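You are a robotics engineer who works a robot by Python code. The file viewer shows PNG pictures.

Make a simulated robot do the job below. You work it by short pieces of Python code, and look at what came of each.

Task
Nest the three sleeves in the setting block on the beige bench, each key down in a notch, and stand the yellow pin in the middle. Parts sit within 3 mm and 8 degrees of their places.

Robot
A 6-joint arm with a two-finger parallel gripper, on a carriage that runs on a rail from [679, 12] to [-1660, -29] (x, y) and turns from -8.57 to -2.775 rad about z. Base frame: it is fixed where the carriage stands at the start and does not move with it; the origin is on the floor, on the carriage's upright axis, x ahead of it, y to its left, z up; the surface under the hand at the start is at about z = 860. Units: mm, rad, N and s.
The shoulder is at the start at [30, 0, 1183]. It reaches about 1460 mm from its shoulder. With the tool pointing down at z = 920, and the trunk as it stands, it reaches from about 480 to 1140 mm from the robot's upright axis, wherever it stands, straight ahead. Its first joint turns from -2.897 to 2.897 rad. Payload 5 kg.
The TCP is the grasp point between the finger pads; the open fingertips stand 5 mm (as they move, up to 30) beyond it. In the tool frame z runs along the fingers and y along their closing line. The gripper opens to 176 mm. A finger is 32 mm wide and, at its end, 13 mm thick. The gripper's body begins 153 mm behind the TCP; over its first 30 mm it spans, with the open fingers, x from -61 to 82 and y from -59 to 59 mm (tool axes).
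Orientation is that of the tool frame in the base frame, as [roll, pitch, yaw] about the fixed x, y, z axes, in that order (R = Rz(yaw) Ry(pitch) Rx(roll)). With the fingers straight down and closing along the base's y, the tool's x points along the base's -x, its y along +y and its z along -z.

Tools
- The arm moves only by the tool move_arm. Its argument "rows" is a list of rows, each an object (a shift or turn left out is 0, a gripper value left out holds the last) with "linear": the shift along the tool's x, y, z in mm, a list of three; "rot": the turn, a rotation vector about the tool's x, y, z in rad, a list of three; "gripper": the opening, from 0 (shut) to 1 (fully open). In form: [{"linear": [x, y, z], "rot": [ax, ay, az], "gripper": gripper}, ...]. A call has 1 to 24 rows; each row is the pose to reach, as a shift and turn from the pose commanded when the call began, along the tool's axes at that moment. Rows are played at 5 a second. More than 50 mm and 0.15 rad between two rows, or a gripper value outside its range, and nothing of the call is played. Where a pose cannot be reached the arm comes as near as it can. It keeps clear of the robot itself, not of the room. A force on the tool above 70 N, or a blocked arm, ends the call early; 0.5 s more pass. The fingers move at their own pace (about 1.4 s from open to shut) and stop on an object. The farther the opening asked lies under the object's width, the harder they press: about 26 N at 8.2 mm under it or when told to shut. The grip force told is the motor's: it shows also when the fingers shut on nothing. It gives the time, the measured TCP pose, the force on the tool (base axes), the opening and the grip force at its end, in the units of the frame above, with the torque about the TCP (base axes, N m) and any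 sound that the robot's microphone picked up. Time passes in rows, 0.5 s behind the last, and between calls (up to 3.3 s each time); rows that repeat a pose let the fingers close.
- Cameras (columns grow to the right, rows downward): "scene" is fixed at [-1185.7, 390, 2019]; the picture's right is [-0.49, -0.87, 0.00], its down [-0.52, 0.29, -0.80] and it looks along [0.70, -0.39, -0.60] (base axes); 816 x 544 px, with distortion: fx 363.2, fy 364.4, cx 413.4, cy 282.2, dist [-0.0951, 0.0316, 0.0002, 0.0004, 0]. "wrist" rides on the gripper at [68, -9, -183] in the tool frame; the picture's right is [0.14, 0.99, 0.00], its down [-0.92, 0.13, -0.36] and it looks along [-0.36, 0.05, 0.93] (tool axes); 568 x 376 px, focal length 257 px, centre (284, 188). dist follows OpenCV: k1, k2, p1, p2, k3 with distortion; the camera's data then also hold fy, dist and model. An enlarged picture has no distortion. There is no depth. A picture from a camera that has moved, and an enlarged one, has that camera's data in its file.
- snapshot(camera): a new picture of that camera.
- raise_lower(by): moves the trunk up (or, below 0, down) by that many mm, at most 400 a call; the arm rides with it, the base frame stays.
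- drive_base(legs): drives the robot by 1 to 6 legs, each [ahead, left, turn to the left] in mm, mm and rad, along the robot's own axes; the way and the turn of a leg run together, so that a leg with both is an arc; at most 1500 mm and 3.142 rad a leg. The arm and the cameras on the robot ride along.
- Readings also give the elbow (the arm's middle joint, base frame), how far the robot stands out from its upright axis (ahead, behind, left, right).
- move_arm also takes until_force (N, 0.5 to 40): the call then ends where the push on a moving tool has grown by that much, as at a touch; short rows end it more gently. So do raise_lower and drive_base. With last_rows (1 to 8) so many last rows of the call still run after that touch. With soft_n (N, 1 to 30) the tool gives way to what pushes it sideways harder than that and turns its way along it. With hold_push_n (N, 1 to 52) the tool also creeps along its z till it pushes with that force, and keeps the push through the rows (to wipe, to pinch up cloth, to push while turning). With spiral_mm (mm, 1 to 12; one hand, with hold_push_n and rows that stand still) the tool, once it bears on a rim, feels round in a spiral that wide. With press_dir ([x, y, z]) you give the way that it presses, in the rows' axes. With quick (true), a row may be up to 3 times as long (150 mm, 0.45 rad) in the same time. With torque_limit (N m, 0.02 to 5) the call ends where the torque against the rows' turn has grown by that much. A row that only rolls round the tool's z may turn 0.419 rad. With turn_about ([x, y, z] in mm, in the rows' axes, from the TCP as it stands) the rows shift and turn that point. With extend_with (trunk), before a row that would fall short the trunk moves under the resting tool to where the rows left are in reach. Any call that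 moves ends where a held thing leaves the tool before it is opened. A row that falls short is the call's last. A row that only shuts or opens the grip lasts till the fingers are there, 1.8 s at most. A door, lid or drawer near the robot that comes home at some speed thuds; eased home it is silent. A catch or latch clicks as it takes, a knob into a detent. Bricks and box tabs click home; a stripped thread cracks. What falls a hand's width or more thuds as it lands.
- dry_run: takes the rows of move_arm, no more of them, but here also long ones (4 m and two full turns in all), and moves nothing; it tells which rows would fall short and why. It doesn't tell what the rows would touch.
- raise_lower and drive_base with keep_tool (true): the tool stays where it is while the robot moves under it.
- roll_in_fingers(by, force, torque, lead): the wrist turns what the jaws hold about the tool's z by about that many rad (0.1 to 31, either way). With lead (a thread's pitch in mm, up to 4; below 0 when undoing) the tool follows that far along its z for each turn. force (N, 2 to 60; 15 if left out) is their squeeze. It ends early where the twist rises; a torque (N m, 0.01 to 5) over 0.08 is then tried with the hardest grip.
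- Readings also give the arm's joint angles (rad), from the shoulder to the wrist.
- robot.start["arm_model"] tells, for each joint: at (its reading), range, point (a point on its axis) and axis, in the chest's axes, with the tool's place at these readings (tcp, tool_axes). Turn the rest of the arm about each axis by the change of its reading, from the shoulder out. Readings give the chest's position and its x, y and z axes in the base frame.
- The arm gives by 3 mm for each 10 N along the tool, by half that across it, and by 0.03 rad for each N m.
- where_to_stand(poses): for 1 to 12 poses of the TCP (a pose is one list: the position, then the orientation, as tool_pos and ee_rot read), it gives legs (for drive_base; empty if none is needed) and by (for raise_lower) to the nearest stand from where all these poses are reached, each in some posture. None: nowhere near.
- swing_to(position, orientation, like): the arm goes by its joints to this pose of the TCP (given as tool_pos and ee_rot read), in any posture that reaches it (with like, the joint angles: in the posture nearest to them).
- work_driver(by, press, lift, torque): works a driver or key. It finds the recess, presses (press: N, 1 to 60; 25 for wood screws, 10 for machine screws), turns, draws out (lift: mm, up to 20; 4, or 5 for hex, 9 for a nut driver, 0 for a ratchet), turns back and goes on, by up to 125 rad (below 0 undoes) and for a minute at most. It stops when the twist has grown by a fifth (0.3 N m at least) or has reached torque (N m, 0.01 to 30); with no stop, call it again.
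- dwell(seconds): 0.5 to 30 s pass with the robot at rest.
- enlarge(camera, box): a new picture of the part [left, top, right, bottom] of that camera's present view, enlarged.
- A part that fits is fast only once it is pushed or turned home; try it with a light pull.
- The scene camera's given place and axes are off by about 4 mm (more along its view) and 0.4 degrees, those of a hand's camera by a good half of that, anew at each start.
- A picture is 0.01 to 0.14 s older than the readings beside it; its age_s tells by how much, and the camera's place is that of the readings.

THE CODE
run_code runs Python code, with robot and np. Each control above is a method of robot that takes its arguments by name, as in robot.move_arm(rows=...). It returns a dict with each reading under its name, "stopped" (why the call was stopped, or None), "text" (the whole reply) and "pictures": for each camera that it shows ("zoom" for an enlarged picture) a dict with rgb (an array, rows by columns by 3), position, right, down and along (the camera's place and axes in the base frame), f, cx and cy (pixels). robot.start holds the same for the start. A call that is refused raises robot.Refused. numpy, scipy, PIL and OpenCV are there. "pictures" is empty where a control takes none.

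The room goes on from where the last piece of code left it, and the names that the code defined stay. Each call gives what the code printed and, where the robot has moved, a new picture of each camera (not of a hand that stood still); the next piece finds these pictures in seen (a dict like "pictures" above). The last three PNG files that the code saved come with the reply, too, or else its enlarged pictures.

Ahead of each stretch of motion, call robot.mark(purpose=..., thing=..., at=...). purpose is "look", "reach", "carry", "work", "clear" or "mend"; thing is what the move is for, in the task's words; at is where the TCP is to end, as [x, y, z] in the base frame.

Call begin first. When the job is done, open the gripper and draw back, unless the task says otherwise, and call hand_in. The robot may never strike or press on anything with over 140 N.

Request:
begin()

```text
The code runs in /workdir/runs/start0.
time: 0.0
tool_pos: [559.2, 510.7, 1117.0]
ee_rot: [-3.141, -0.001, -3.142]
wrist_force: [-0.7, -0.2, 0.1]
ft_torque: [-0.02, 0.0, 0.02]
opening: 176.1
finger_force: 0.0
joint angles: [-0.768, 0.504, 0.0, 1.794, 0.0, 0.843, 0.768]
elbow: [286.9, 243.9, 1732.1]
trunk travel left (down, up): [-150.0, 200.0]
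robot x, y, heading: [0.0, -1.2, 0.0]
stands out: [912.0, 1893.0, 631.0, 247.0]
chest position: [0.2, -0.7, 1183.1]
chest axes: [[1.0, 0.0, 0.0], [0.0, 1.0, 0.0], [0.0, 0.0, 1.0]]
at 0 s; pictures: scene, wrist
```

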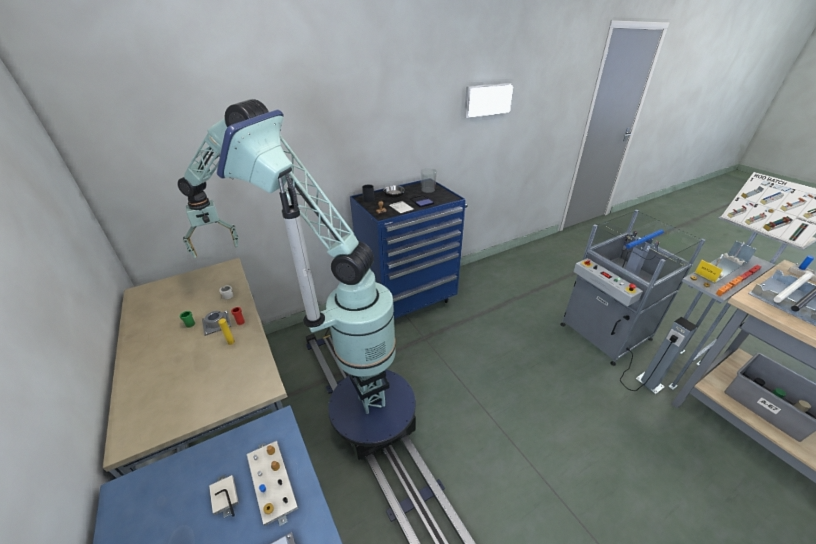

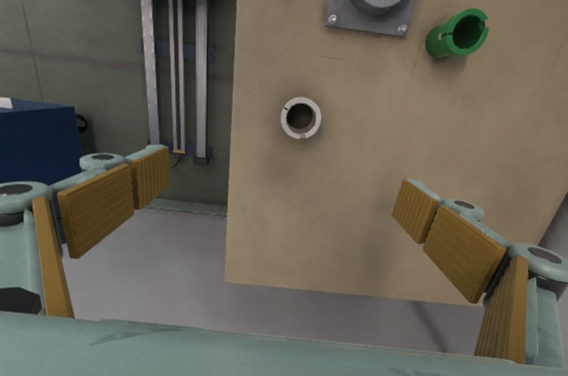

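```python
from PIL import Image
import json
print({k:v for k,v in robot.start.items() if k not in('pictures',)})
for c,p in robot.start['pictures'].items(): print(c,{k:v for k,v in p.items() if k!='rgb'})
z1=robot.enlarge(camera='scene',box=[165,270,265,360])
z2=robot.enlarge(camera='wrist',box=[255,85,350,150])
z3=robot.enlarge(camera='wrist',box=[405,0,505,70])
for z in (z1,z2,z3):
    p=z['pictures']['zoom'];print(p['rgb'].shape,{k:v for k,v in p.items() if k!='rgb'})
```

```text
{'stopped': None, 'text': 'time: 0.0\ntool_pos: [559.2, 510.7, 1117.0]\nee_rot: [-3.141, -0.001, -3.142]\nwrist_force: [-0.7, -0.2, 0.1]\nft_torque: [-0.02, 0.0, 0.02]\nopening: 176.1\nfinger_force: 0.0\njoint angles: [-0.768, 0.504, 0.0, 1.794, 0.0, 0.843, 0.768]\nelbow: [286.9, 243.9, 1732.1]\ntrunk travel left (down, up): [-150.0, 200.0]\nrobot x, y, heading: [0.0, -1.2, 0.0]\nstands out: [912.0, 1893.0, 631.0, 247.0]\nchest position: [0.2, -0.7, 1183.1]\nchest axes: [[1.0, 0.0, 0.0], [0.0, 1.0, 0.0], [0.0, 0.0, 1.0]]', 'time': 0.0, 'tool_pos': [559.2, 510.7, 1117.0], 'ee_rot': [-3.141, -0.001, -3.142], 'wrist_force': [-0.7, -0.2, 0.1], 'ft_torque': [-0.02, 0.0, 0.02], 'opening': 176.1, 'finger_force': 0.0, 'joint angles': [-0.768, 0.504, 0.0, 1.794, 0.0, 0.843, 0.768], 'elbow': [286.9, 243.9, 1732.1], 'trunk travel left (down, up)': [-150.0, 200.0], 'robot x, y, heading': [0.0, -1.2, 0.0], 'stands out': [912.0, 1893.0, 631.0, 247.0], 'chest position': [0.2, -0.7, 1183.1], 'chest axes': [[1.0, 0.0, 0.0], [0.0, 1.0, 0.0], [0.0, 0.0, 1.0]], 'arm_model': {'at': [-0.76829, 0.50527, 0.0, 1.79402, 0.0, 0.8423, 0.76829], 'range': [[-2.86234, 2.86234], [-1.46608, 2.05949], [0.0, 0.0], [0.03491, 2.56563], [-2.86234, 2.86234], [-2.00713, 2.00713], [-3.00197, 3.00197]], 'point': [[30.0, 0.0, -178.0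], [30.0, 0.0, 0.0], [97.8, 65.6, 170.5], [284.4, 245.9, 546.7], [386.7, 344.7, 480.0], [558.3, 510.6, 267.1], [558.4, 510.6, 197.1]], 'axis': [[0.0, 0.0, -1.0], [-0.6949, 0.7191, 0.0], [0.0, 0.0, 0.0], [-0.6949, 0.7191, 0.0], [0.5366, 0.5185, -0.6657], [-0.6949, 0.7191, 0.0], [0.0, 0.0, -1.0]], 'slides': [False, False, False, False, False, False, False], 'tcp': [558.4, 510.6, -65.9], 'tool_axes': [[-1.0, -0.0001, 0.0], [-0.0001, 1.0, 0.0], [0.0, 0.0, -1.0]]}}
scene {'position': array([-1185.7,   390. ,  2019. ]), 'right': array([-0.4859, -0.874 ,  0.    ]), 'down': array([-0.5244,  0.2915, -0.8   ]), 'along': array([ 0.6992, -0.3887, -0.6   ]), 'f': 363.2, 'cx': 413.4, 'cy': 282.2, 'fy': 364.4, 'dist': array([-0.0951,  0.0316,  0.0002,  0.0004,  0.    ]), 'model': 'radial', 'age_s': 0.022}
wrist {'position': array([ 490.4,  500.2, 1300.8]), 'right': array([-1.393e-01,  9.903e-01,  4.000e-04]), 'down': array([0.9232, 0.1297, 0.3618]), 'along': array([ 0.3583,  0.0507, -0.9323]), 'f': 257.4, 'cx': 284.0, 'cy': 188.0, 'age_s': 0.035}
(542, 816, 3) {'position': array([-1185.7,   390. ,  2019. ]), 'right': array([-0.4859, -0.874 ,  0.    ]), 'down': array([-0.5244,  0.2915, -0.8   ]), 'along': array([ 0.6992, -0.3887, -0.6   ]), 'f': 2100.5, 'cx': 1595.4, 'cy': 73.2, 'age_s': 0.022}
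(376, 568, 3) {'position': array([ 490.4,  500.2, 1300.8]), 'right': array([-1.393e-01,  9.903e-01,  4.000e-04]), 'down': array([0.9232, 0.1297, 0.3618]), 'along': array([ 0.3583,  0.0507, -0.9323]), 'f': 1488.9, 'cx': 177.0, 'cy': 595.8, 'age_s': 0.035}
(376, 568, 3) {'position': array([ 490.4,  500.2, 1300.8]), 'right': array([-1.393e-01,  9.903e-01,  4.000e-04]), 'down': array([0.9232, 0.1297, 0.3618]), 'along': array([ 0.3583,  0.0507, -0.9323]), 'f': 1382.6, 'cx': -634.5, 'cy': 1009.8, 'age_s': 0.035}
at 0 s; pictures: 002_zoom.png, 003_zoom.png, 004_zoom.png
```

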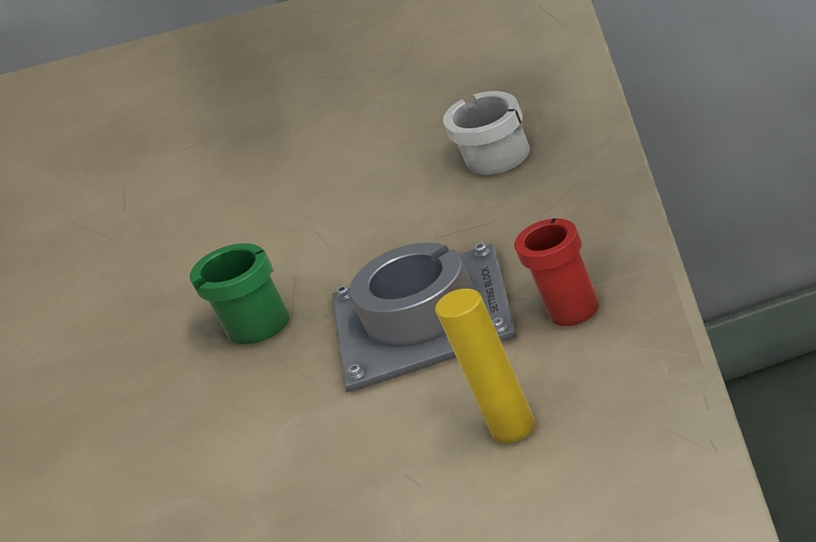

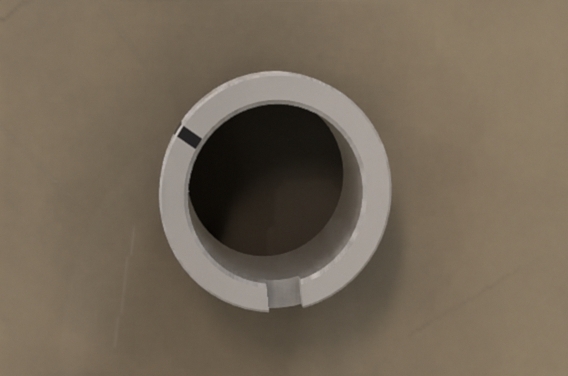

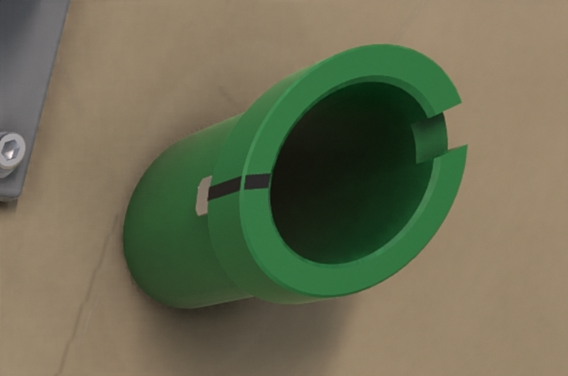

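```python
import cv2
from scipy.spatial.transform import Rotation as Rot
from scipy.optimize import least_squares
P1=z1['pictures']['zoom'];P2=z2['pictures']['zoom'];P3=z3['pictures']['zoom']
def ray(p,u,v):
    d=p['right']*(u-p['cx'])/p['f']+p['down']*(v-p['cy'])/p['f']+p['along']
    return d/np.linalg.norm(d)
def onz(p,u,v,z):
    d=ray(p,u,v);return p['position']+d*(z-p['position'][2])/d[2]
def proj(p,X):
    X=np.atleast_2d(X)-p['position']
    M=np.array([p['right'],p['down'],p['along']]).T
    c=np.linalg.solve(M,X.T).T
    return np.stack([p['cx']+p['f']*c[:,0]/c[:,2],p['cy']+p['f']*c[:,1]/c[:,2]],1)
def tri(obs):
    A=np.zeros((3,3));b=np.zeros(3)
    for p,u,v in obs:
        d=ray(p,u,v);M=np.eye(3)-np.outer(d,d);A+=M;b+=M@p['position']
    X=np.linalg.solve(A,b)
    return X,[np.round(proj(p,X)[0]-(u,v),1) for p,u,v in obs]
def crop(p,box,s,name):
    im=Image.fromarray(p['rgb']).crop(box);im=im.resize((im.width*s,im.height*s),Image.BICUBIC);im.save(name)
print('white',tri([(P1,481.5,112),(P2,275,192)]))
print('green',tri([(P1,228,266),(P3,354,171)]))
crop(P1,(320,200,620,460),4,'a.png')
crop(P1,(420,70,560,190),6,'b.png')
z4=robot.enlarge(camera='wrist',box=[315,0,425,60]);P4=z4['pictures']['zoom']
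Image.fromarray(P4['rgb']).save('c.png')
```

```text
white (array([528.1299466 , 533.07183455, 906.52682192]), [array([ 2.5, -0.6]), array([7.7, 0.9])])
green (array([390.93493494, 726.25892708, 920.66175868]), [array([2.1, 0.3]), array([6.2, 1.2])])
at 0 s; pictures: a.png, b.png, c.png
```

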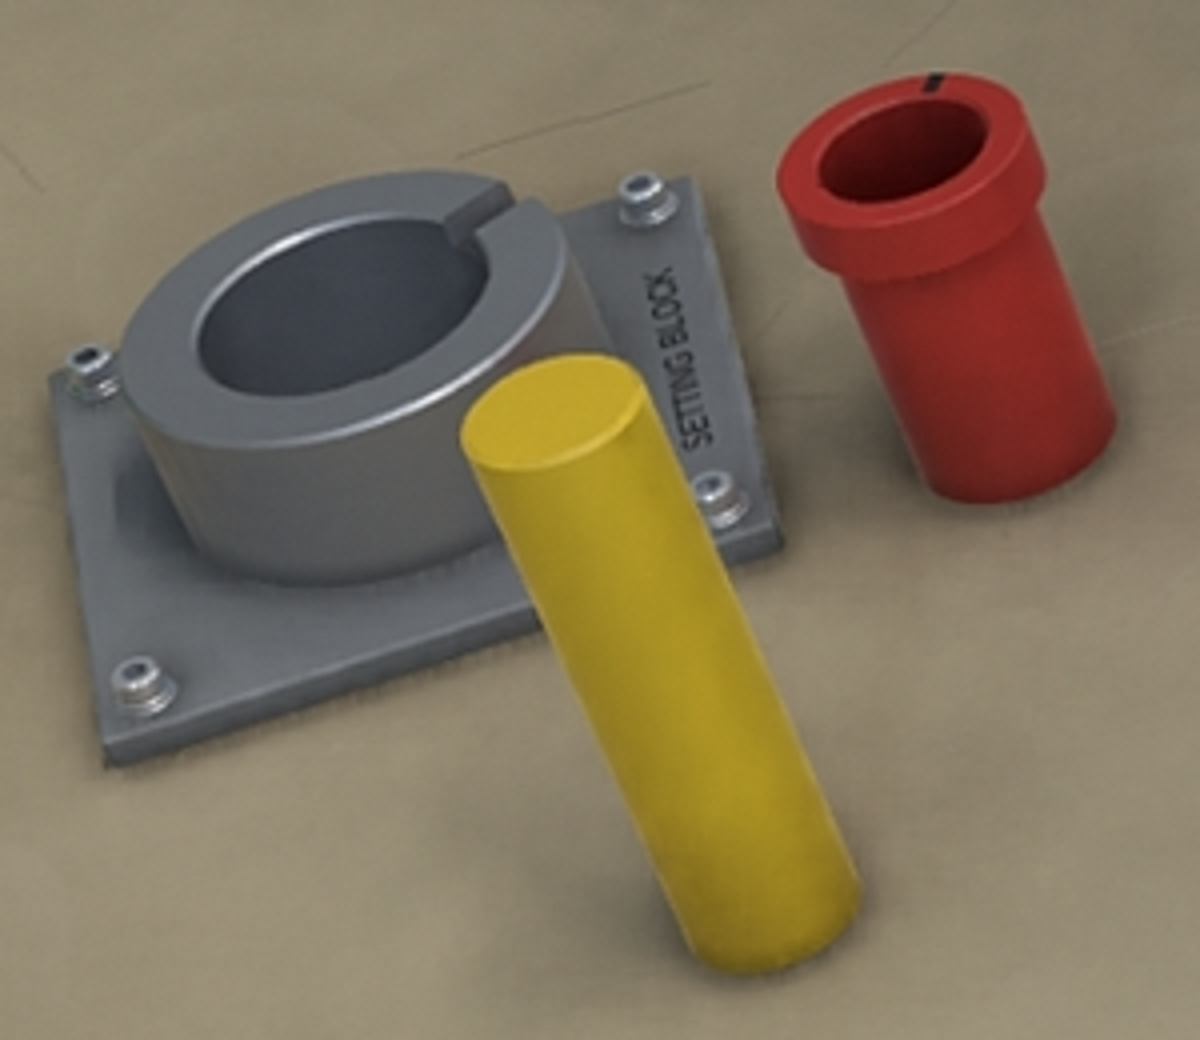

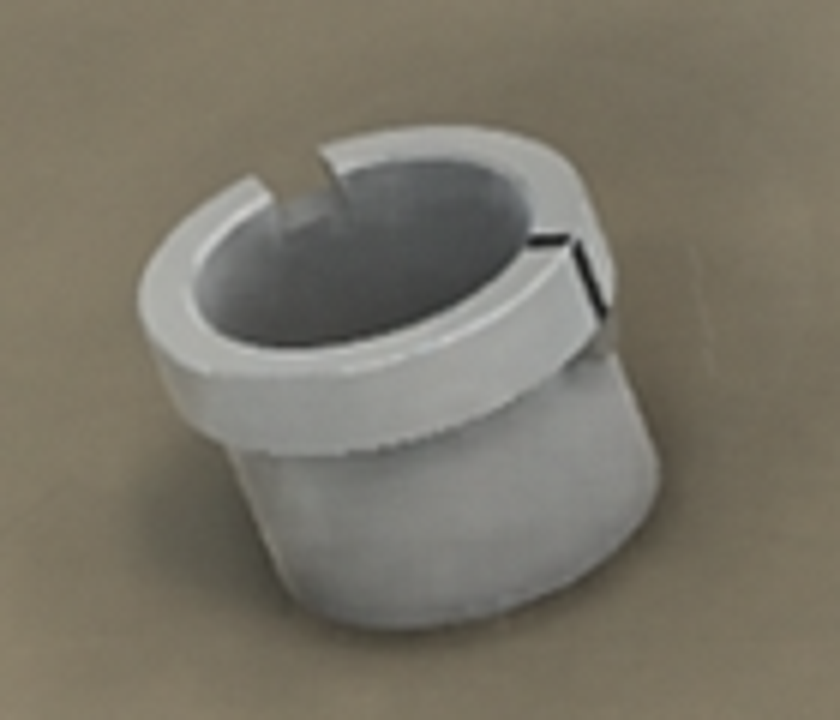

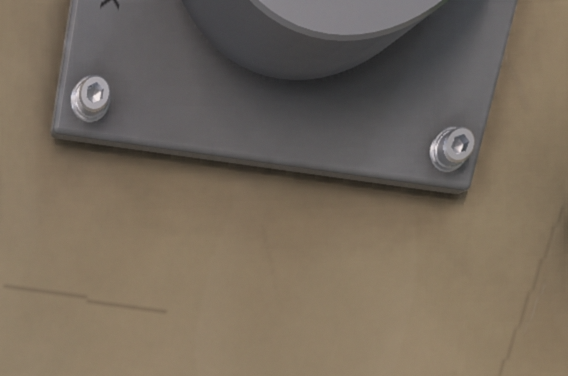

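```python
from scipy.ndimage import map_coordinates, gaussian_filter
def circ(c,r,z,a0=0,a1=360,n=120):
    a=np.radians(np.linspace(a0,a1,n));return np.stack([c[0]+r*np.cos(a),c[1]+r*np.sin(a),np.full(n,z)],1)
def fitc(pts):
    A=np.c_[2*pts[:,0],2*pts[:,1],np.ones(len(pts))];b=(pts[:,:2]**2).sum(1)
    s=np.linalg.lstsq(A,b,rcond=None)[0];r=np.sqrt(s[2]+s[0]**2+s[1]**2)
    return s[:2],r,np.std(np.linalg.norm(pts[:,:2]-s[:2],axis=1))
def fitpx(p,px,z):
    return fitc(np.array([onz(p,u,v,z) for u,v in px]))
A_=lambda L:[(320+(u+.5)/4-.5,200+(v+.5)/4-.5) for u,v in L]
B_=lambda L:[(420+(u+.5)/6-.5,70+(v+.5)/6-.5) for u,v in L]
print('bolt1',tri([(P1,*A_([(641,183)])[0]),(P4,95,94)]))
print('bolt2',tri([(P1,*A_([(89,355)])[0]),(P4,459,143)]))
print('corner1',tri([(P1,*A_([(694,178)])[0]),(P4,53,130)]))
print('corner2',tri([(P1,*A_([(49,376)])[0]),(P4,468,188)]))
print('white stripe out',tri([(P1,*B_([(570,240)])[0]),(P2,180,130)]))
print('white notch',tri([(P1,*B_([(255,175)])[0]),(P2,303,307)]),tri([(P1,*B_([(321,146)])[0]),(P2,268,311)]))
for z in (855,860,865):
    print(z,'white bottom',fitpx(P1,B_([(295,598),(340,622),(400,630),(480,622),(560,592),(620,555),(655,510),(658,475)]),z))
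    print('red bottom',fitpx(P1,A_([(925,480),(950,497),(990,502),(1040,492),(1085,468),(1110,440),(1115,418)]),z))
    print('pin bottom',fitpx(P1,A_([(697,950),(720,968),(760,973),(800,964),(835,945),(857,915),(858,895)]),z))
for z in (930,940,950):
    print(z,'red top',fitpx(P1,A_([(778,180),(800,215),(860,226),(930,210),(990,175),(1022,130),(1005,88),(945,72),(870,88),(805,128)]),z))
for z in (960,980,1000):
    print(z,'pin top',fitpx(P1,A_([(461,435),(480,463),(520,470),(580,456),(625,425),(645,390),(625,361),(585,353),(530,365),(480,397)]),z))
for z in (895,900,905):
    print(z,'block top',fitpx(P1,A_([(122,360),(150,415),(250,447),(350,432),(450,385),(535,310),(562,250),(440,171),(340,182),(240,222),(160,285)]),z),fitpx(P1,A_([(198,345),(225,385),(290,397),(370,381),(450,332),(486,275),(400,219),(320,235),(240,281)]),z))
```

```text
bolt1 (array([388.82108006, 559.05615226, 872.50573116]), [array([ 2.8, -0.6]), array([7.5, 0.9])])
bolt2 (array([386.17123443, 661.75896682, 872.38216698]), [array([ 2.7, -0. ]), array([6.8, 1.1])])
corner1 (array([396.97499129, 550.40132407, 863.95515946]), [array([ 3. , -0.7]), array([7.9, 0.9])])
corner2 (array([394.58114238, 671.03616412, 864.01430453]), [array([ 2.9, -0. ]), array([7.2, 1.3])])
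white stripe out (array([516.25375095, 507.17421356, 907.80578403]), [array([ 3. , -0.9]), array([9.6, 0.7])])
white notch (array([556.22554711, 545.41471243, 906.63364214]), [array([ 2.8, -0.6]), array([8.3, 1.1])]) (array([558.44447069, 536.30917076, 907.09447946]), [array([ 2.7, -0.6]), array([8., 1.])])
855 white bottom (array([531.88835481, 535.93996455]), np.float64(25.309036577857935), np.float64(0.29140143750252623))
red bottom (array([292.7717588 , 506.30843671]), np.float64(18.238275021813827), np.float64(0.1426373841378589))
pin bottom (array([175.40886823, 564.82343355]), np.float64(14.103202756084796), np.float64(0.3461827293593884))
860 white bottom (array([524.51039796, 535.31307466]), np.float64(25.200320784992186), np.float64(0.2901497131146738))
red bottom (array([286.42093509, 505.80883002]), np.float64(18.159931916035816), np.float64(0.14202468059782344))
pin bottom (array([169.56218065, 564.07247378]), np.float64(14.042621988209854), np.float64(0.34469569014441914))
865 white bottom (array([517.13244111, 534.68618478]), np.float64(25.09160499212961), np.float64(0.2888979887267295))
red bottom (array([280.07011139, 505.30922333]), np.float64(18.081588810256235), np.float64(0.1414119770577992))
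pin bottom (array([163.71549307, 563.32151402]), np.float64(13.982041220336507), np.float64(0.3432086509296217))
930 red top (array([296.53805127, 507.0103794 ]), np.float64(22.384581923479917), np.float64(0.27760285830060843))
940 red top (array([282.92704988, 505.93590392]), np.float64(22.179030207006058), np.float64(0.27505370441350974))
950 red top (array([269.3160485 , 504.86142844]), np.float64(21.973478490544085), np.float64(0.27250455052649675))
960 pin top (array([208.96751948, 569.43610962]), np.float64(15.523095834260655), np.float64(0.11916979621230261))
980 pin top (array([182.62818956, 566.04732568]), np.float64(15.229930662696026), np.float64(0.11691918627440255))
1000 pin top (array([156.28885964, 562.65854174]), np.float64(14.936765491127368), np.float64(0.11466857633650902))
895 block top (array([347.85222038, 613.53291003]), np.float64(39.6950017303488), np.float64(0.6145794282273089)) (array([346.94560726, 613.41985472]), np.float64(25.73720183168868), np.float64(0.29335777797981))
900 block top (array([341.03036887, 612.53854655]), np.float64(39.518422541157584), np.float64(0.6118455339736608)) (array([340.12778872, 612.42599416]), np.float64(25.622712499679707), np.float64(0.29205280565782665))
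905 block top (array([334.20851735, 611.54418307]), np.float64(39.34184335196581), np.float64(0.6091116397199516)) (array([333.30997019, 611.4321336 ]), np.float64(25.508223167686662), np.float64(0.2907478333358945))
at 0 s; pictures: none, as the robot has not moved
```

```python
def ang(p,uv,c,z):
    X=onz(p,uv[0],uv[1],z);return round(np.degrees(np.arctan2(X[1]-c[1],X[0]-c[0])),1),round(np.linalg.norm(X[:2]-c[:2]),1)
def edgefit(p,c,r,z,w=1.2,arcs=((0,360),),it=3,sig=1.0,sign=0,minG=1.5):
    img=np.stack([gaussian_filter(p['rgb'][...,k].astype(float),sig) for k in range(3)],-1)
    c=np.array(c[:2],float);H,W=img.shape[:2]
    a=np.radians(np.concatenate([np.arange(a0,a1,2.0) for a0,a1 in arcs]))
    for i in range(it):
        s=np.linspace(-w,w,41);pts=[]
        for t in a:
            X=np.stack([c[0]+(r+s)*np.cos(t),c[1]+(r+s)*np.sin(t),np.full(len(s),z)],1)
            uv=proj(p,X)
            if uv.min()<1 or uv[:,0].max()>W-2 or uv[:,1].max()>H-2: continue
            v=np.stack([map_coordinates(img[...,k],[uv[:,1],uv[:,0]],order=1) for k in range(3)],1)
            g=np.gradient(gaussian_filter(v,(1.5,0),mode='nearest'),axis=0)/np.linalg.norm(uv[1]-uv[0])
            G=np.linalg.norm(g,axis=1) if sign==0 else sign*g.sum(1)/1.73
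            j=np.argmax(G)
            if 1<j<39 and G[j]>minG: pts.append(X[j])
        pts=np.array(pts)
        f=least_squares(lambda q:np.linalg.norm(pts[:,:2]-q[:2],axis=1)-q[2],[c[0],c[1],r],loss='cauchy',f_scale=0.1)
        c=f.x[:2];r=f.x[2];w=max(w*0.7,0.5)
    return dict(c=c,r=r,z=z,res=np.median(np.abs(f.fun)),n=len(pts),uv=proj(p,pts[np.abs(f.fun)<0.3]))
def show(p,fits,name,s=2,extra=()):
    im=cv2.resize(np.ascontiguousarray(p['rgb']),None,fx=s,fy=s,interpolation=cv2.INTER_CUBIC)
    for f in fits:
        for u,v in f['uv']: cv2.circle(im,(int(round((u+.5)*s-.5)),int(round((v+.5)*s-.5))),1,(255,0,255),-1)
    for X in extra:
        for u,v in proj(p,X): cv2.circle(im,(int(round((u+.5)*s-.5)),int(round((v+.5)*s-.5))),1,(0,255,255),-1)
    Image.fromarray(im).save(name)
def pf(n,f): print(n,np.round(f['c'],2),'r',round(f['r'],2),'z',f['z'],'res',round(f['res'],3),f['n'],len(f['uv']))
c,r,_=fitpx(P2,[(275,70),(160,192),(391,190),(240,305),(340,289)],907)
wo=edgefit(P2,c,r,907);pf('white out',wo)
c,r,_=fitpx(P2,[(275,104),(188,192),(361,190),(240,271),(320,266)],906)
wi=edgefit(P2,c,r,906,sign=1);pf('white in',wi)
print('white key',ang(P2,(189,137),wo['c'],907),'notch',ang(P2,(268,311),wo['c'],907),ang(P2,(303,307),wo['c'],907))
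c,r,_=fitpx(P3,[(385,44),(450,80),(455,198),(400,268),(320,297),(240,195),(290,93)],921);print('green out',c,r)
c2,r2,_=fitpx(P3,[(372,81),(271,190),(330,265),(410,222),(300,118)],920)
gi=edgefit(P3,c2,r2,920,sign=1);pf('green in',gi)
print('green key',ang(P3,(257,181),gi['c'],921),'notch',ang(P3,(461,102),gi['c'],921),ang(P3,(467,145),gi['c'],921))
print('block notch',[ang(P1,q,np.array([340.5,612.5]),900) for q in A_([(503,181),(531,198),(442,221),(474,235)])])
print('red key',ang(P1,A_([(934,83)])[0],np.array([287,506.3]),937))
show(P2,[wo,wi],'a.png');show(P3,[gi],'b.png')
crop(robot.start['pictures']['wrist'],(0,100,568,376),3,'c.png')
```

```text
white out [528.85 530.99] r 29.85 z 907 res 0.06 178 148
white in [529.09 531.21] r 22.45 z 906 res 0.03 177 169
white key (np.float64(-114.9), np.float64(26.2)) notch (np.float64(6.1), np.float64(29.8)) (np.float64(24.0), np.float64(29.9))
green out [391.76086223 724.64636308] 26.03965729682919
green in [391.5  724.68] r 19.0 z 920 res 0.029 168 155
green key (np.float64(-78.1), np.float64(22.8)) notch (np.float64(132.3), np.float64(25.9)) (np.float64(111.1), np.float64(26.0))
block notch [(np.float64(-51.5), np.float64(40.1)), (np.float64(-64.9), np.float64(39.5)), (np.float64(-47.5), np.float64(26.5)), (np.float64(-67.4), np.float64(26.7))]
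red key (np.float64(-25.7), np.float64(19.4))
at 0 s; pictures: a.png, b.png, c.png
```

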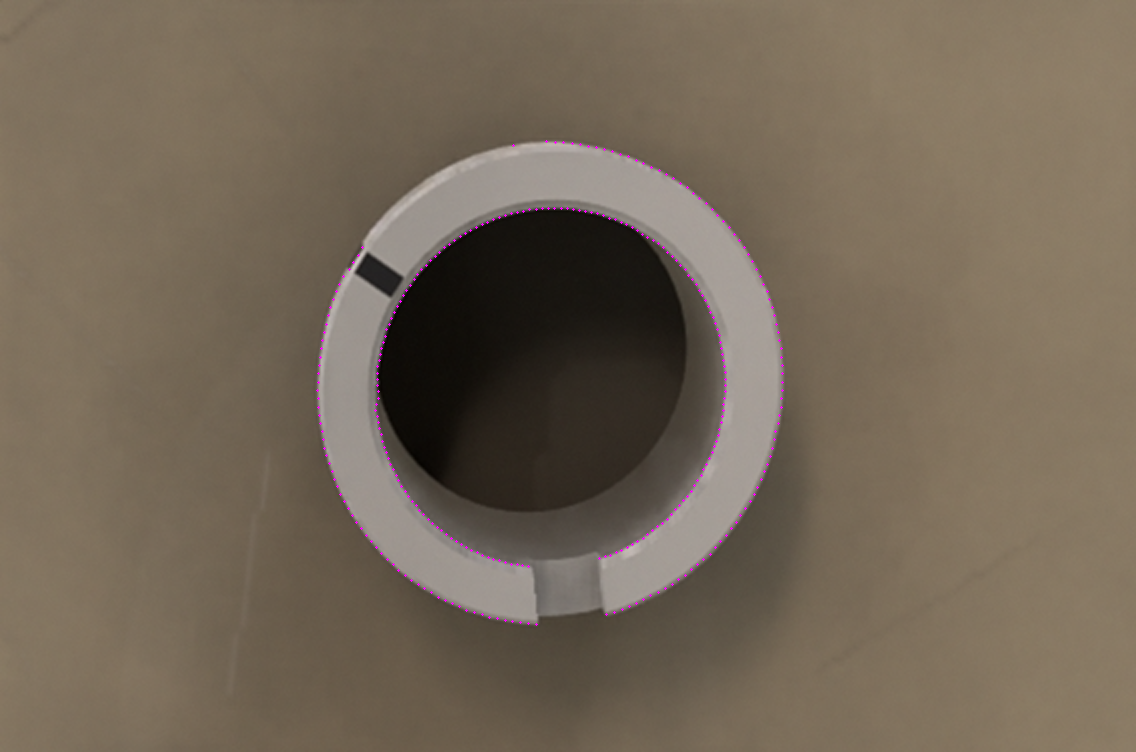

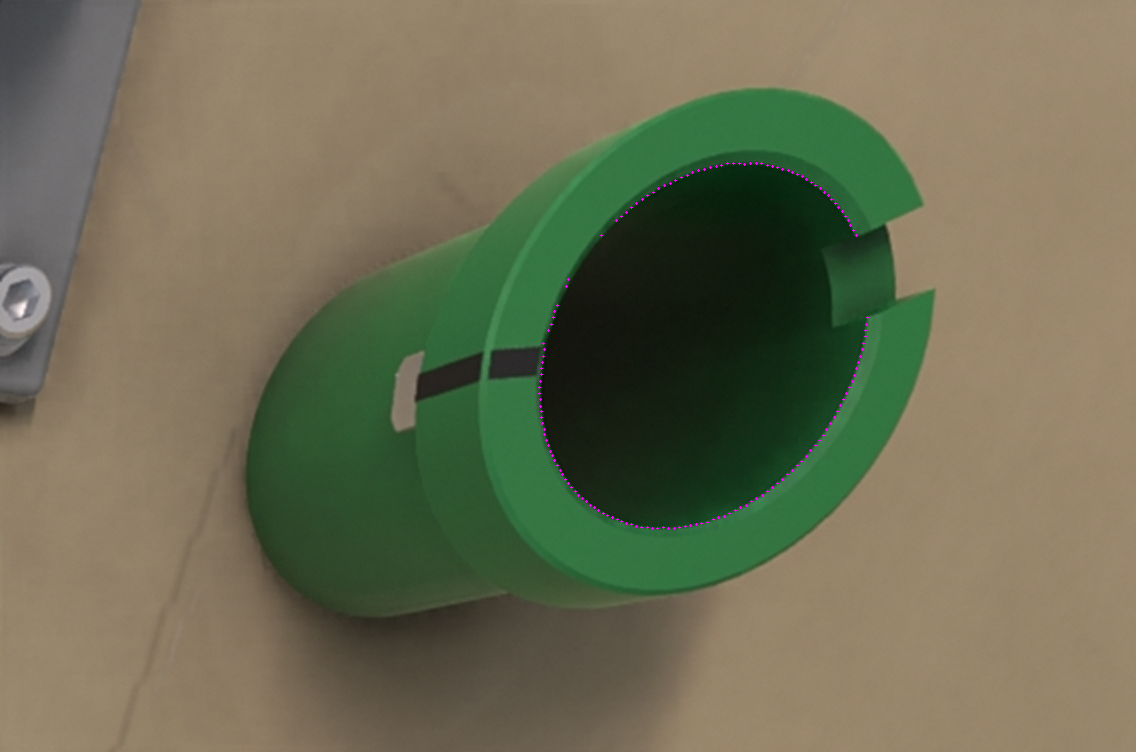

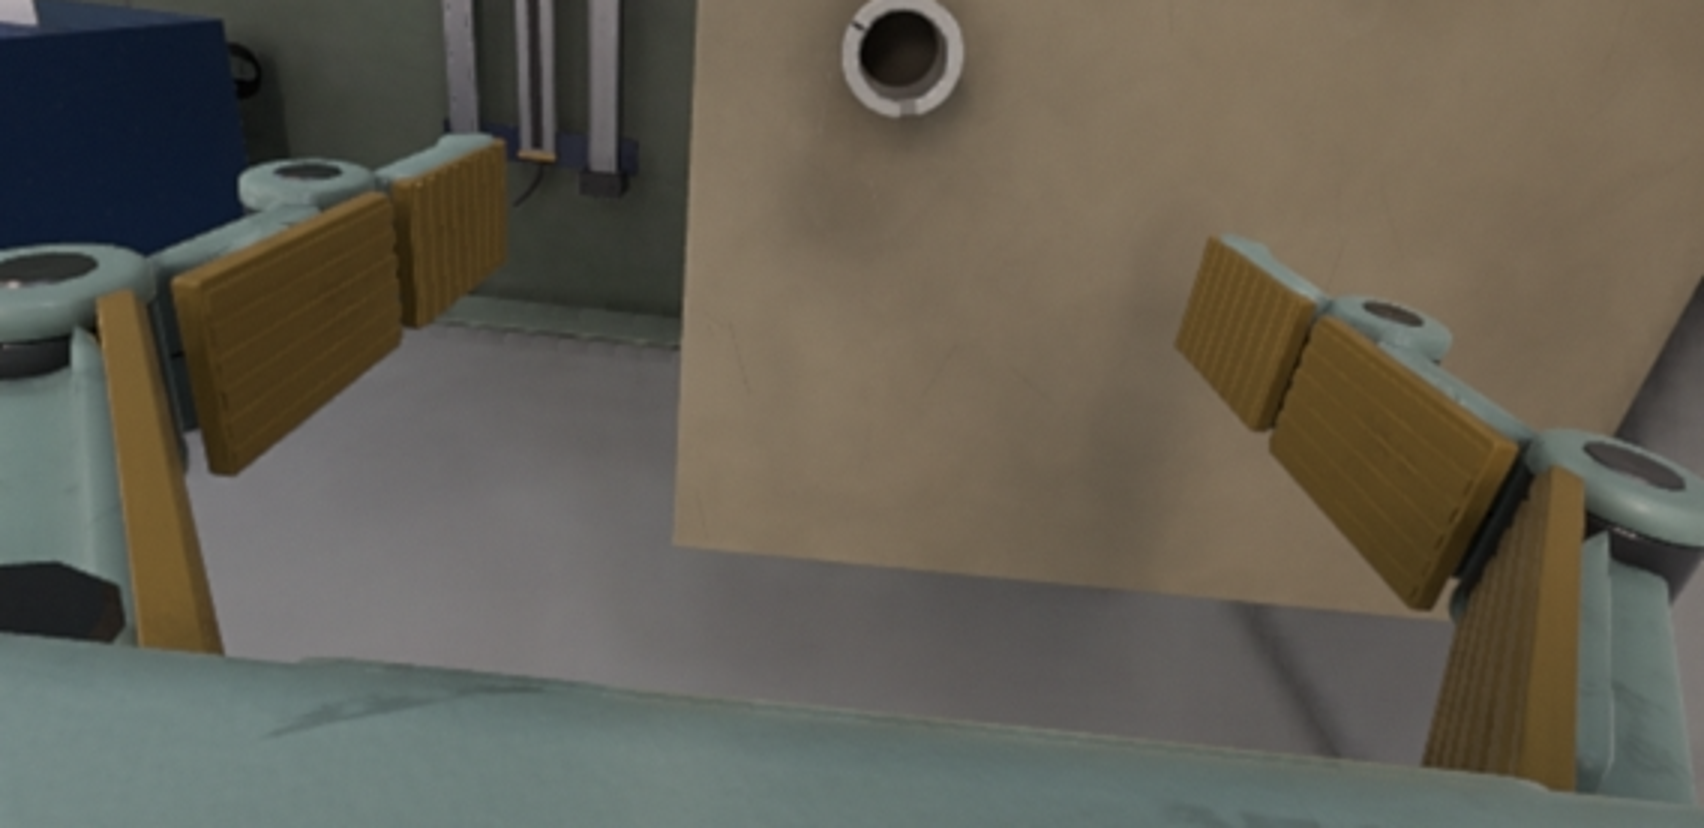

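```python
F0L=robot.enlarge(camera='wrist',box=[110,138,205,201])['pictures']['zoom']
F0R=robot.enlarge(camera='wrist',box=[365,168,460,231])['pictures']['zoom']
R0=np.diag([-1.,1,-1])
def Rpsi(psi): return Rot.from_euler('z',psi,degrees=True).as_matrix()@R0
cmd=dict(p=np.array([558.6,510.0,1117.1]),R=Rpsi(0),g=176.1)
log=[]
def mkrows(ps,Rs,gs):
    return [dict(linear=(cmd['R'].T@(p-cmd['p'])).tolist(),rot=Rot.from_matrix(cmd['R'].T@R).as_rotvec().tolist(),**({} if g is None else dict(gripper=float(np.clip(g/176.1,0,1))))) for p,R,g in zip(ps,Rs,gs)]
def ease(t,a=0.25):
    t=np.clip(t,0,1);v=1/(1-a)
    return np.where(t<a,v*t*t/(2*a),np.where(t>1-a,1-v*(1-t)**2/(2*a),v*(t-a/2)))
def plan(pts,R=None,g=None,n=10,rw=(0,1),gw=(0,1),a=0.3,ra=0.2):
    # Bezier through control points pts (last = goal)
    C=np.array([cmd['p']]+[np.array(p,float) for p in pts]);u=np.linspace(0,1,400)
    from scipy.special import comb
    k=len(C)-1;B=sum(comb(k,i)*(u**i*(1-u)**(k-i))[:,None]*C[i] for i in range(k+1))
    s=np.r_[0,np.cumsum(np.linalg.norm(np.diff(B,axis=0),axis=1))]+u*1e-6
    t=np.arange(1,n+1)/n;e=ease(t,a)
    ps=np.stack([np.interp(e*s[-1],s,B[:,i]) for i in range(3)],1)
    if R is None:R=cmd['R']
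    rv=Rot.from_matrix(cmd['R'].T@R).as_rotvec()
    Rs=[cmd['R']@Rot.from_rotvec(rv*x).as_matrix() for x in ease((t-rw[0])/(rw[1]-rw[0]),ra)]
    gs=[None]*n if g is None else [g if x>gw[0] else None for x in t]
    return ps,Rs,gs
def rep(r):
    print({k:r.get(k) for k in('stopped','time','tool_pos','ee_rot','wrist_force','ft_torque','opening','finger_force','joint angles','chest position')})
    ex=[l for l in r['text'].split('\n') if l.split(':')[0] not in robot.start]
    print('cmd',np.round(cmd['p'],2),ex)
def run(ps,Rs,gs,**kw):
    r=robot.move_arm(rows=mkrows(ps,Rs,gs),**kw)
    cmd['p']=np.array(ps[-1],float);cmd['R']=Rs[-1]
    for g in gs:
        if g is not None: cmd['g']=g
    log.append((dict(cmd),r));rep(r);return r
def zoomat(X,half=48,cam='wrist',pic=None):
    p=pic or robot.snapshot(camera=cam)['pictures'][cam]
    u,v=proj(p,np.array(X,float))[0];h=half*376/568
    u=np.clip(u,half,568-half);v=np.clip(v,h,376-h)
    return robot.enlarge(camera=cam,box=[int(round(u-half)),int(round(v-h)),int(round(u+half)),int(round(v+h))])['pictures']['zoom']
pl=plan([[529,531.5,1050],[529,531.5,972]],Rpsi(45),g=84,n=9)
print(robot.dry_run(rows=mkrows(*pl))['text'])
robot.mark(purpose='reach',thing='white sleeve',at=[529,531.5,925])
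r=run(*pl)
```

```text
every row is in reach
{'stopped': None, 'time': 2.3, 'tool_pos': [528.3, 532.0, 972.3], 'ee_rot': [-3.138, -0.001, -2.358], 'wrist_force': [-0.5, 0.0, 1.0], 'ft_torque': [-0.03, 0.05, 0.02], 'opening': 83.6, 'finger_force': 0.0, 'joint angles': [-0.82, 0.654, 0.0, 1.897, -0.007, 0.593, 0.042], 'chest position': [0.1, -0.8, 1183.1]}
cmd [529.  531.5 972. ] ["joints allow a turn about the tool's z of: [2.967, -2.967]"]
at 2 s; pictures: scene, wrist, 006_zoom.png, 007_zoom.png
```

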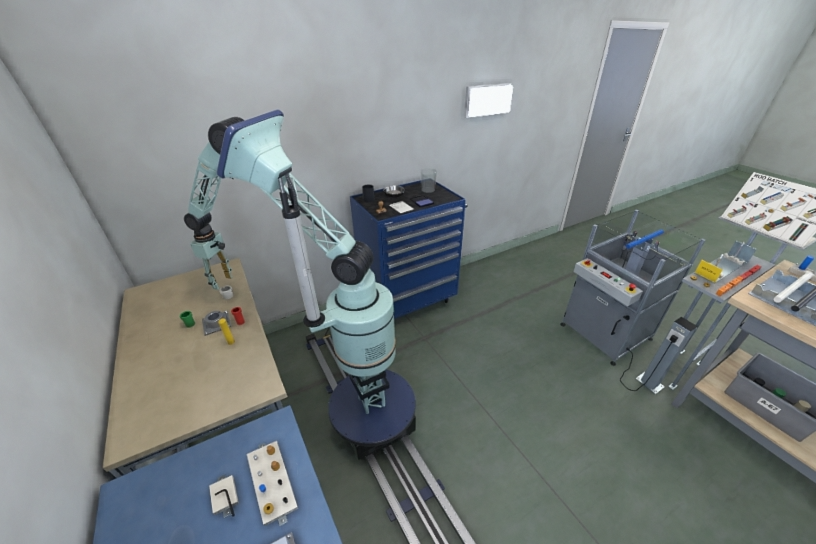

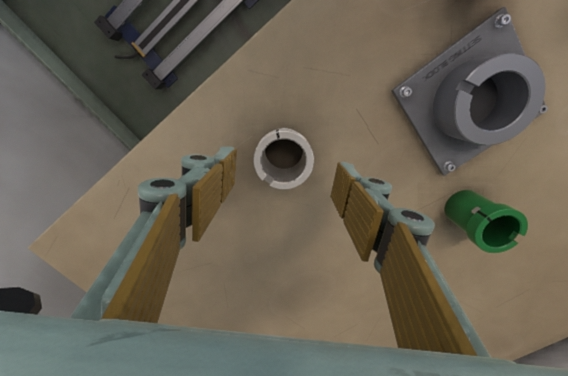

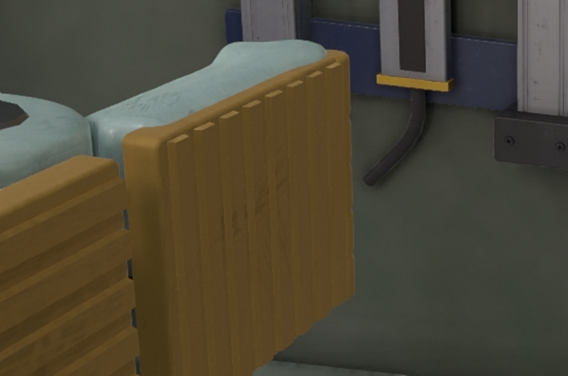

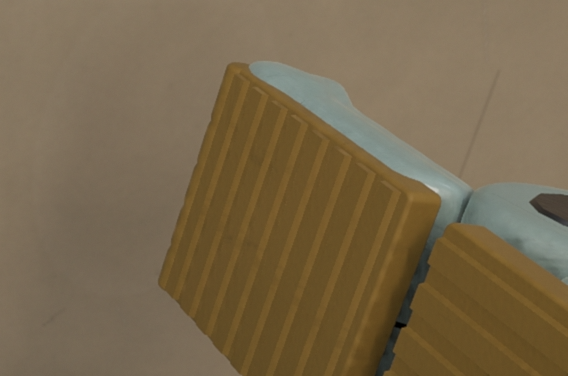

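```python
V1=seen['wrist'];r1=r
print({k:v for k,v in V1.items() if k!='rgb'})
Z=lambda b,c='wrist':robot.enlarge(camera=c,box=b)['pictures']['zoom']
F1=Z([205,135,365,215])
S1=Z([175,250,275,320],'scene')
W1=Z([232,123,337,193]);B1=Z([425,48,568,150]);G1=Z([435,183,545,257]);B1b=Z([385,75,480,180])
Image.fromarray(np.vstack([np.hstack([W1['rgb'],B1['rgb']]),np.hstack([G1['rgb'],B1b['rgb']])])).save('a.png')
crop(F1,(0,0,568,376),3,'b.png');Image.fromarray(S1['rgb']).save('c.png')
```

```text
{'position': array([ 488. ,  477.1, 1155.8]), 'right': array([-0.7968,  0.6043, -0.0042]), 'down': array([0.5622, 0.7438, 0.3615]), 'along': array([ 0.2215,  0.2857, -0.9324]), 'f': 257.4, 'cx': 284.0, 'cy': 188.0, 'age_s': 0.041}
at 2 s; pictures: a.png, b.png, c.png
```

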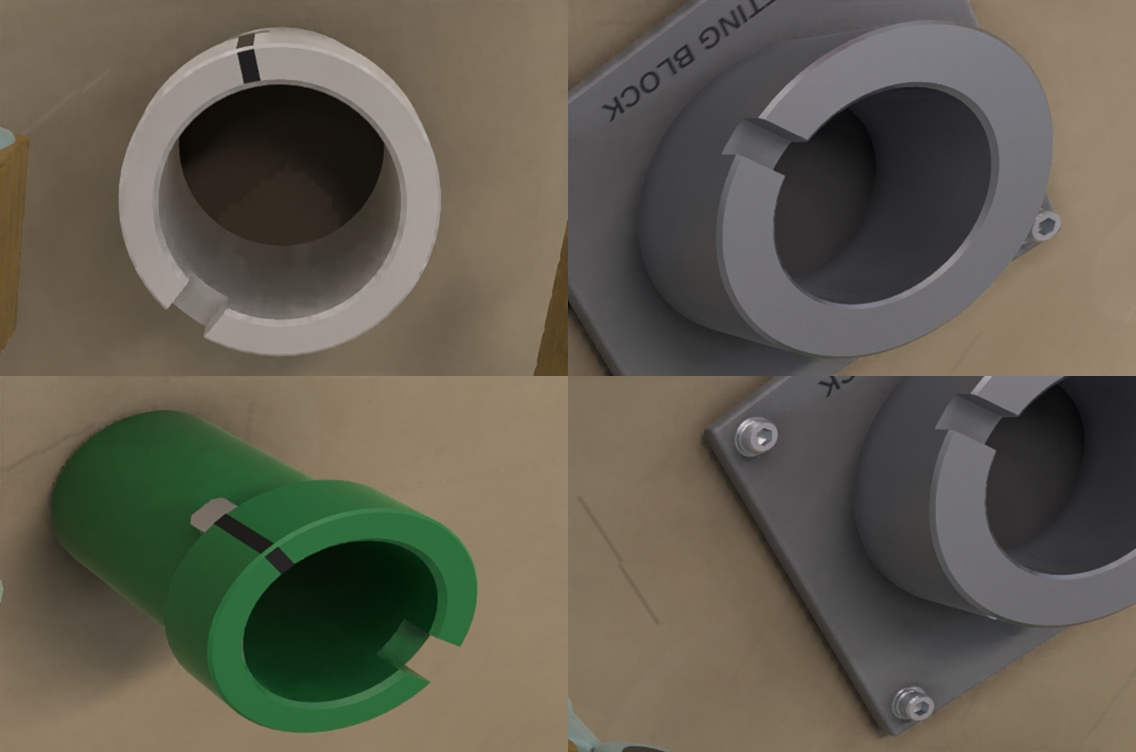

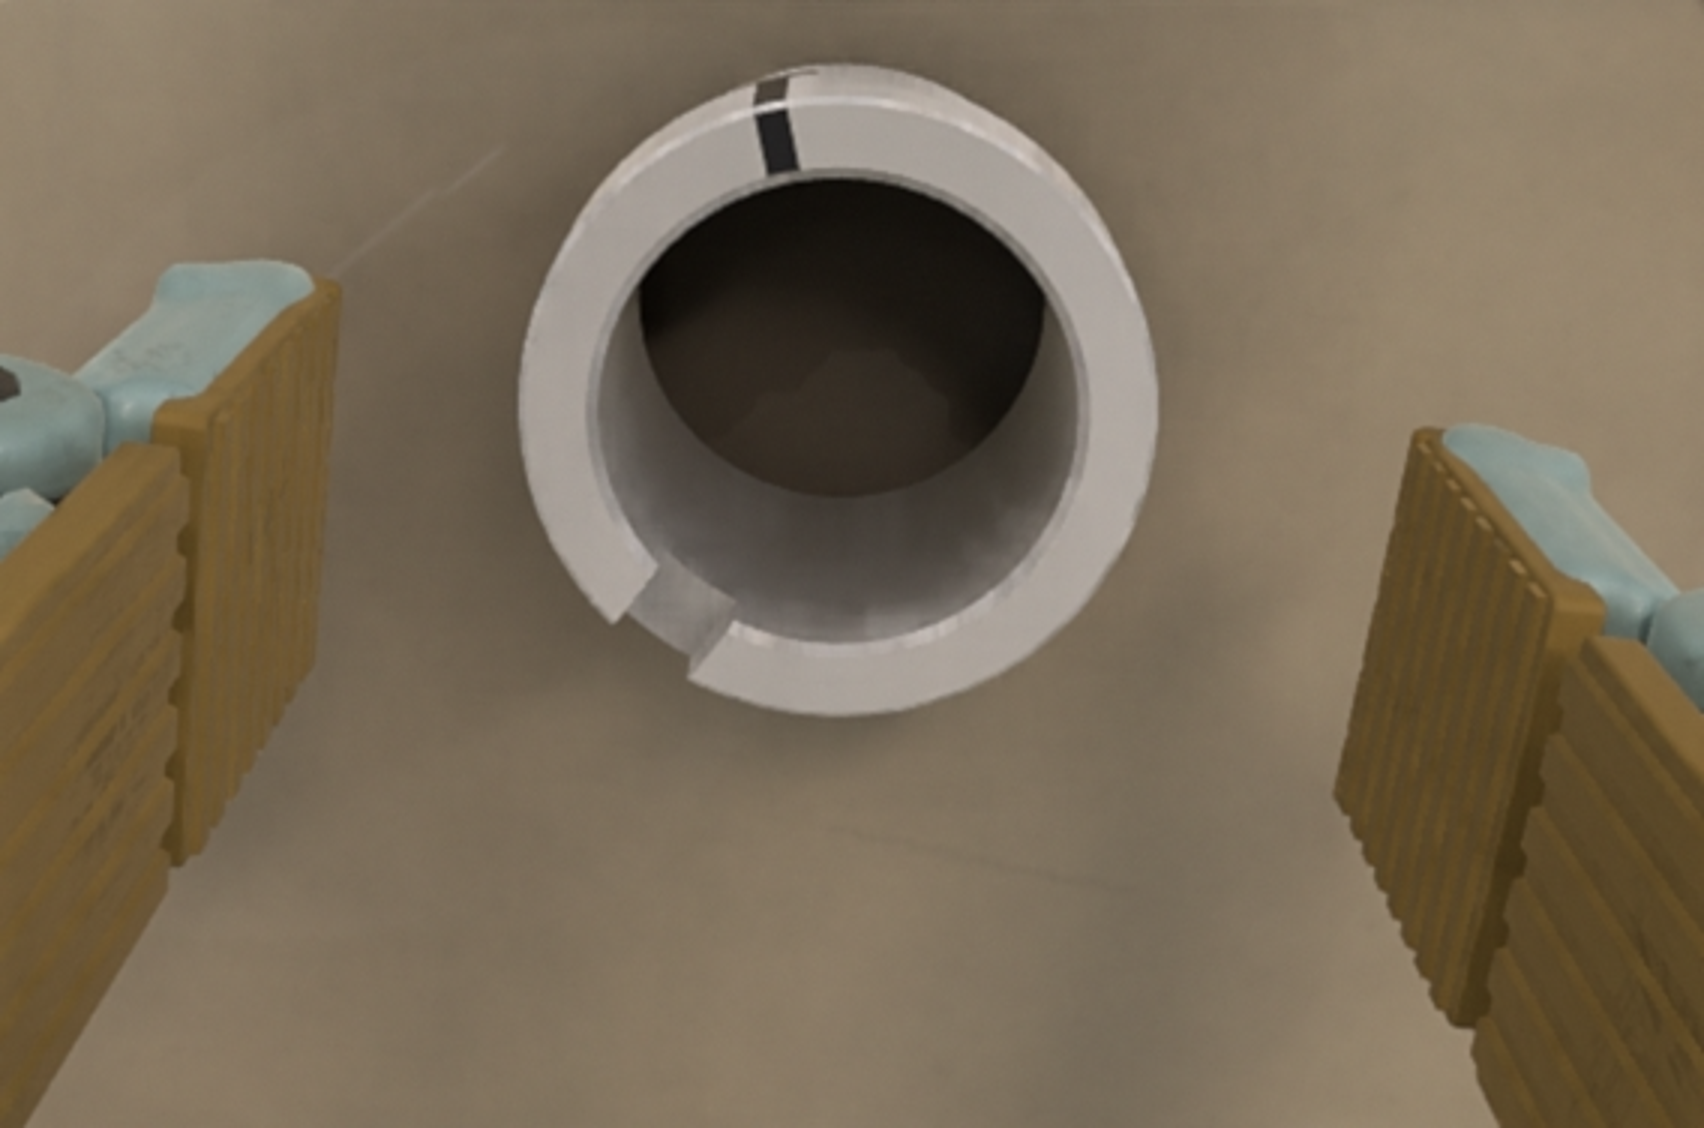

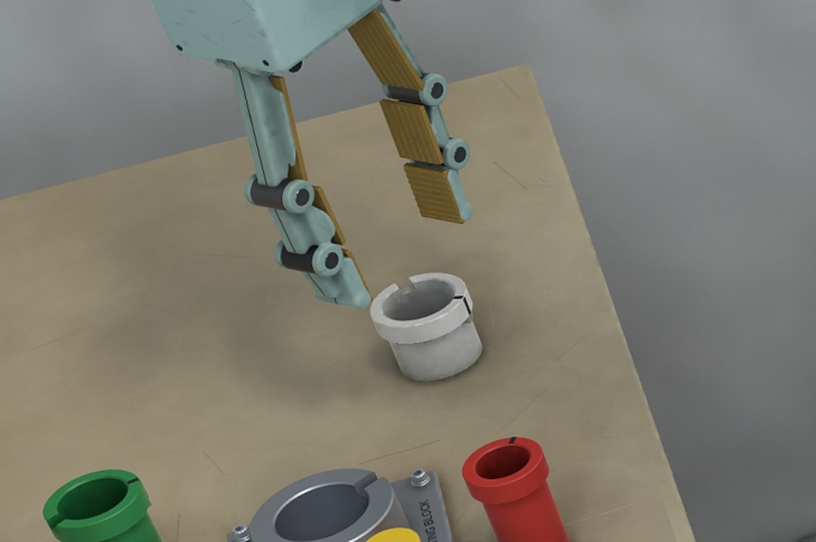

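```python
def Rof(r): return Rot.from_euler('xyz',r['ee_rot']).as_matrix()
def camM(p): 
    M=np.array([p['right'],p['down'],p['along']]).T;U,_,Vt=np.linalg.svd(M);return U@Vt
for rr,p in((robot.start,P2),(r1,W1)):
    R=Rof(rr);print(R.T@(p['position']-rr['tool_pos']),np.round((R.T@camM(p)).T,4).tolist())
Mct=Rof(r1).T@camM(W1);tct=Rof(r1).T@(W1['position']-r1['tool_pos'])
def tp(p,t=None,M=None):
    q=dict(p);M=Mct if M is None else M;q['position']=tct if t is None else t;q['right'],q['down'],q['along']=M.T;return q
def ony(p,u,v,y):
    d=ray(p,u,v);return p['position']+d*(y-p['position'][1])/d[1]
C3=lambda u,v:((u+.5)/3-.5,(v+.5)/3-.5)
for p,uv,y in [(F0L,(349,52),-88),(F0L,(355,293),-88),(F0R,(229,62),88),(F0R,(158,285),88),(F1,C3(341,281),-41.8),(F1,C3(315,664),-41.8),(F1,C3(1414,428),41.8),(F1,C3(1334,797),41.8)]:
    print(np.round(ony(tp(p),*uv,y),1))
print('wn1',tri([(P2,268,311),(W1,167,308)]));print('wn2',tri([(P2,303,307),(W1,204,337)]))
print('gn1',tri([(P3,461,102),(G1,461,270)]));print('gn2',tri([(P3,467,145),(G1,430,306)]))
print('b1',tri([(P4,95,94),(B1b,194,59)]));print('b2',tri([(P4,459,143),(B1b,351,331)]))
for z in(904,906,908):
    a=edgefit(P2,wi['c'],22.4,z,sign=1);pf('w0',a)
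    c,rr_,_=fitpx(W1,[(280,84),(159,200),(401,200),(280,318),(380,133)],z)
    b=edgefit(W1,c,rr_,z,sign=1,w=0.7);pf('w1',b)
show(W1,[b],'a.png')
```

```text
[  68.97948273  -10.63691161 -183.72484066] [[0.1397, 0.9902, -0.0008], [-0.9228, 0.1299, -0.3628], [-0.3592, 0.0514, 0.9319]]
[  67.48128253  -11.10422383 -183.39390045] [[0.1379, 0.9904, 0.0007], [-0.9229, 0.1288, -0.3629], [-0.3595, 0.0494, 0.9318]]
[ 17.  -88.   -0.5]
[-14.4 -88.   -0.5]
[16.1 88.   2.7]
[-16.   88.    2.4]
[ 18.4 -41.8  16.6]
[-12.5 -41.8  17.7]
[15.7 41.8 27.4]
[-16.2  41.8  26.8]
wn1 (array([558.94720243, 533.81534386, 907.06330859]), [array([-1.6,  1.5]), array([3., 0.])])
wn2 (array([556.69753457, 542.66460143, 907.53080045]), [array([-2. ,  2.1]), array([ 3.9, -0.2])])
gn1 (array([374.9443956 , 743.10348221, 922.33833384]), [array([-0.3,  2.4]), array([ 2.1, -1.6])])
gn2 (array([382.81071486, 748.4716982 , 921.8583257 ]), [array([-0.3,  2.1]), array([ 1.9, -1.4])])
b1 (array([386.75529769, 558.07464178, 863.76047606]), [array([-0.1, -0.4]), array([-0.2,  0.3])])
b2 (array([385.69532478, 661.57166362, 868.17745967]), [array([0.1, 2.3]), array([ 1.4, -1.4])])
w0 [529.28 531.37] r 22.57 z 904 res 0.03 177 169
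w1 [530.63 530.95] r 22.72 z 904 res 0.025 171 170
w0 [529.09 531.21] r 22.45 z 906 res 0.03 177 169
w1 [530.29 530.52] r 22.54 z 906 res 0.025 171 170
w0 [528.89 531.05] r 22.34 z 908 res 0.03 177 169
w1 [529.95 530.09] r 22.36 z 908 res 0.025 171 170
at 2 s; pictures: a.png
```

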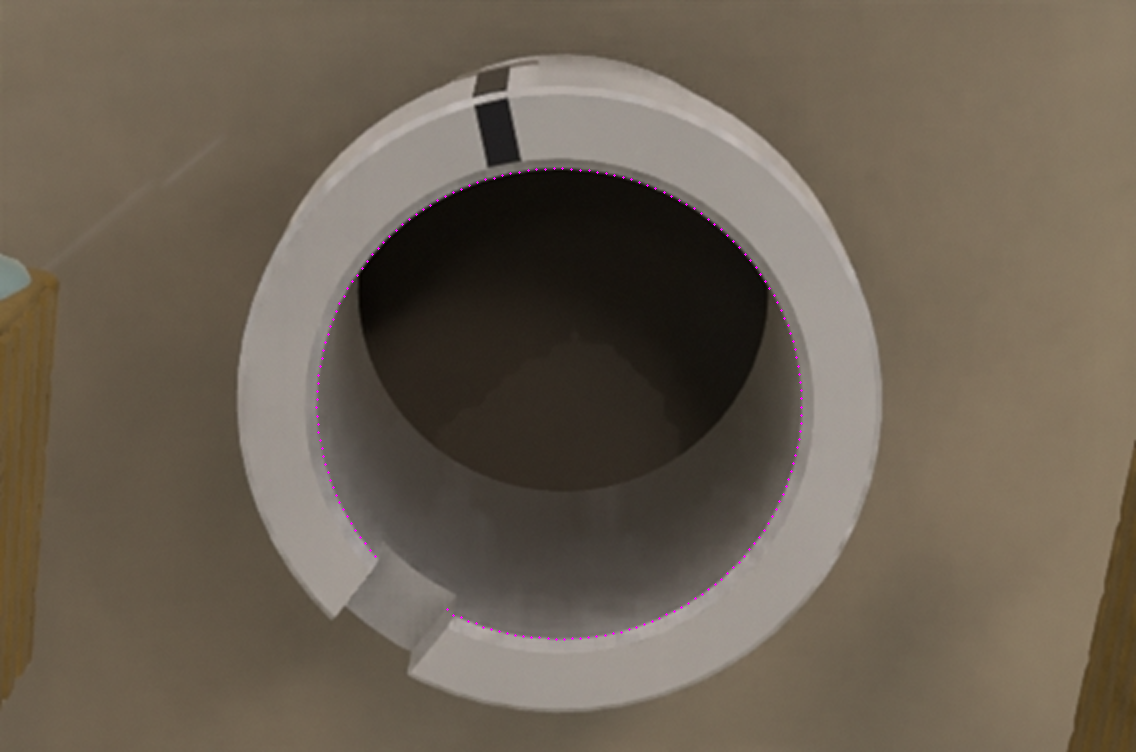

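```python
crop(S1,(290,150,510,390),5,'a.png')
crop(G1,(150,80,500,370),3,'b.png')
crop(B1,(130,0,510,370),3,'c.png')
```

```text
at 2 s; pictures: a.png, b.png, c.png
```

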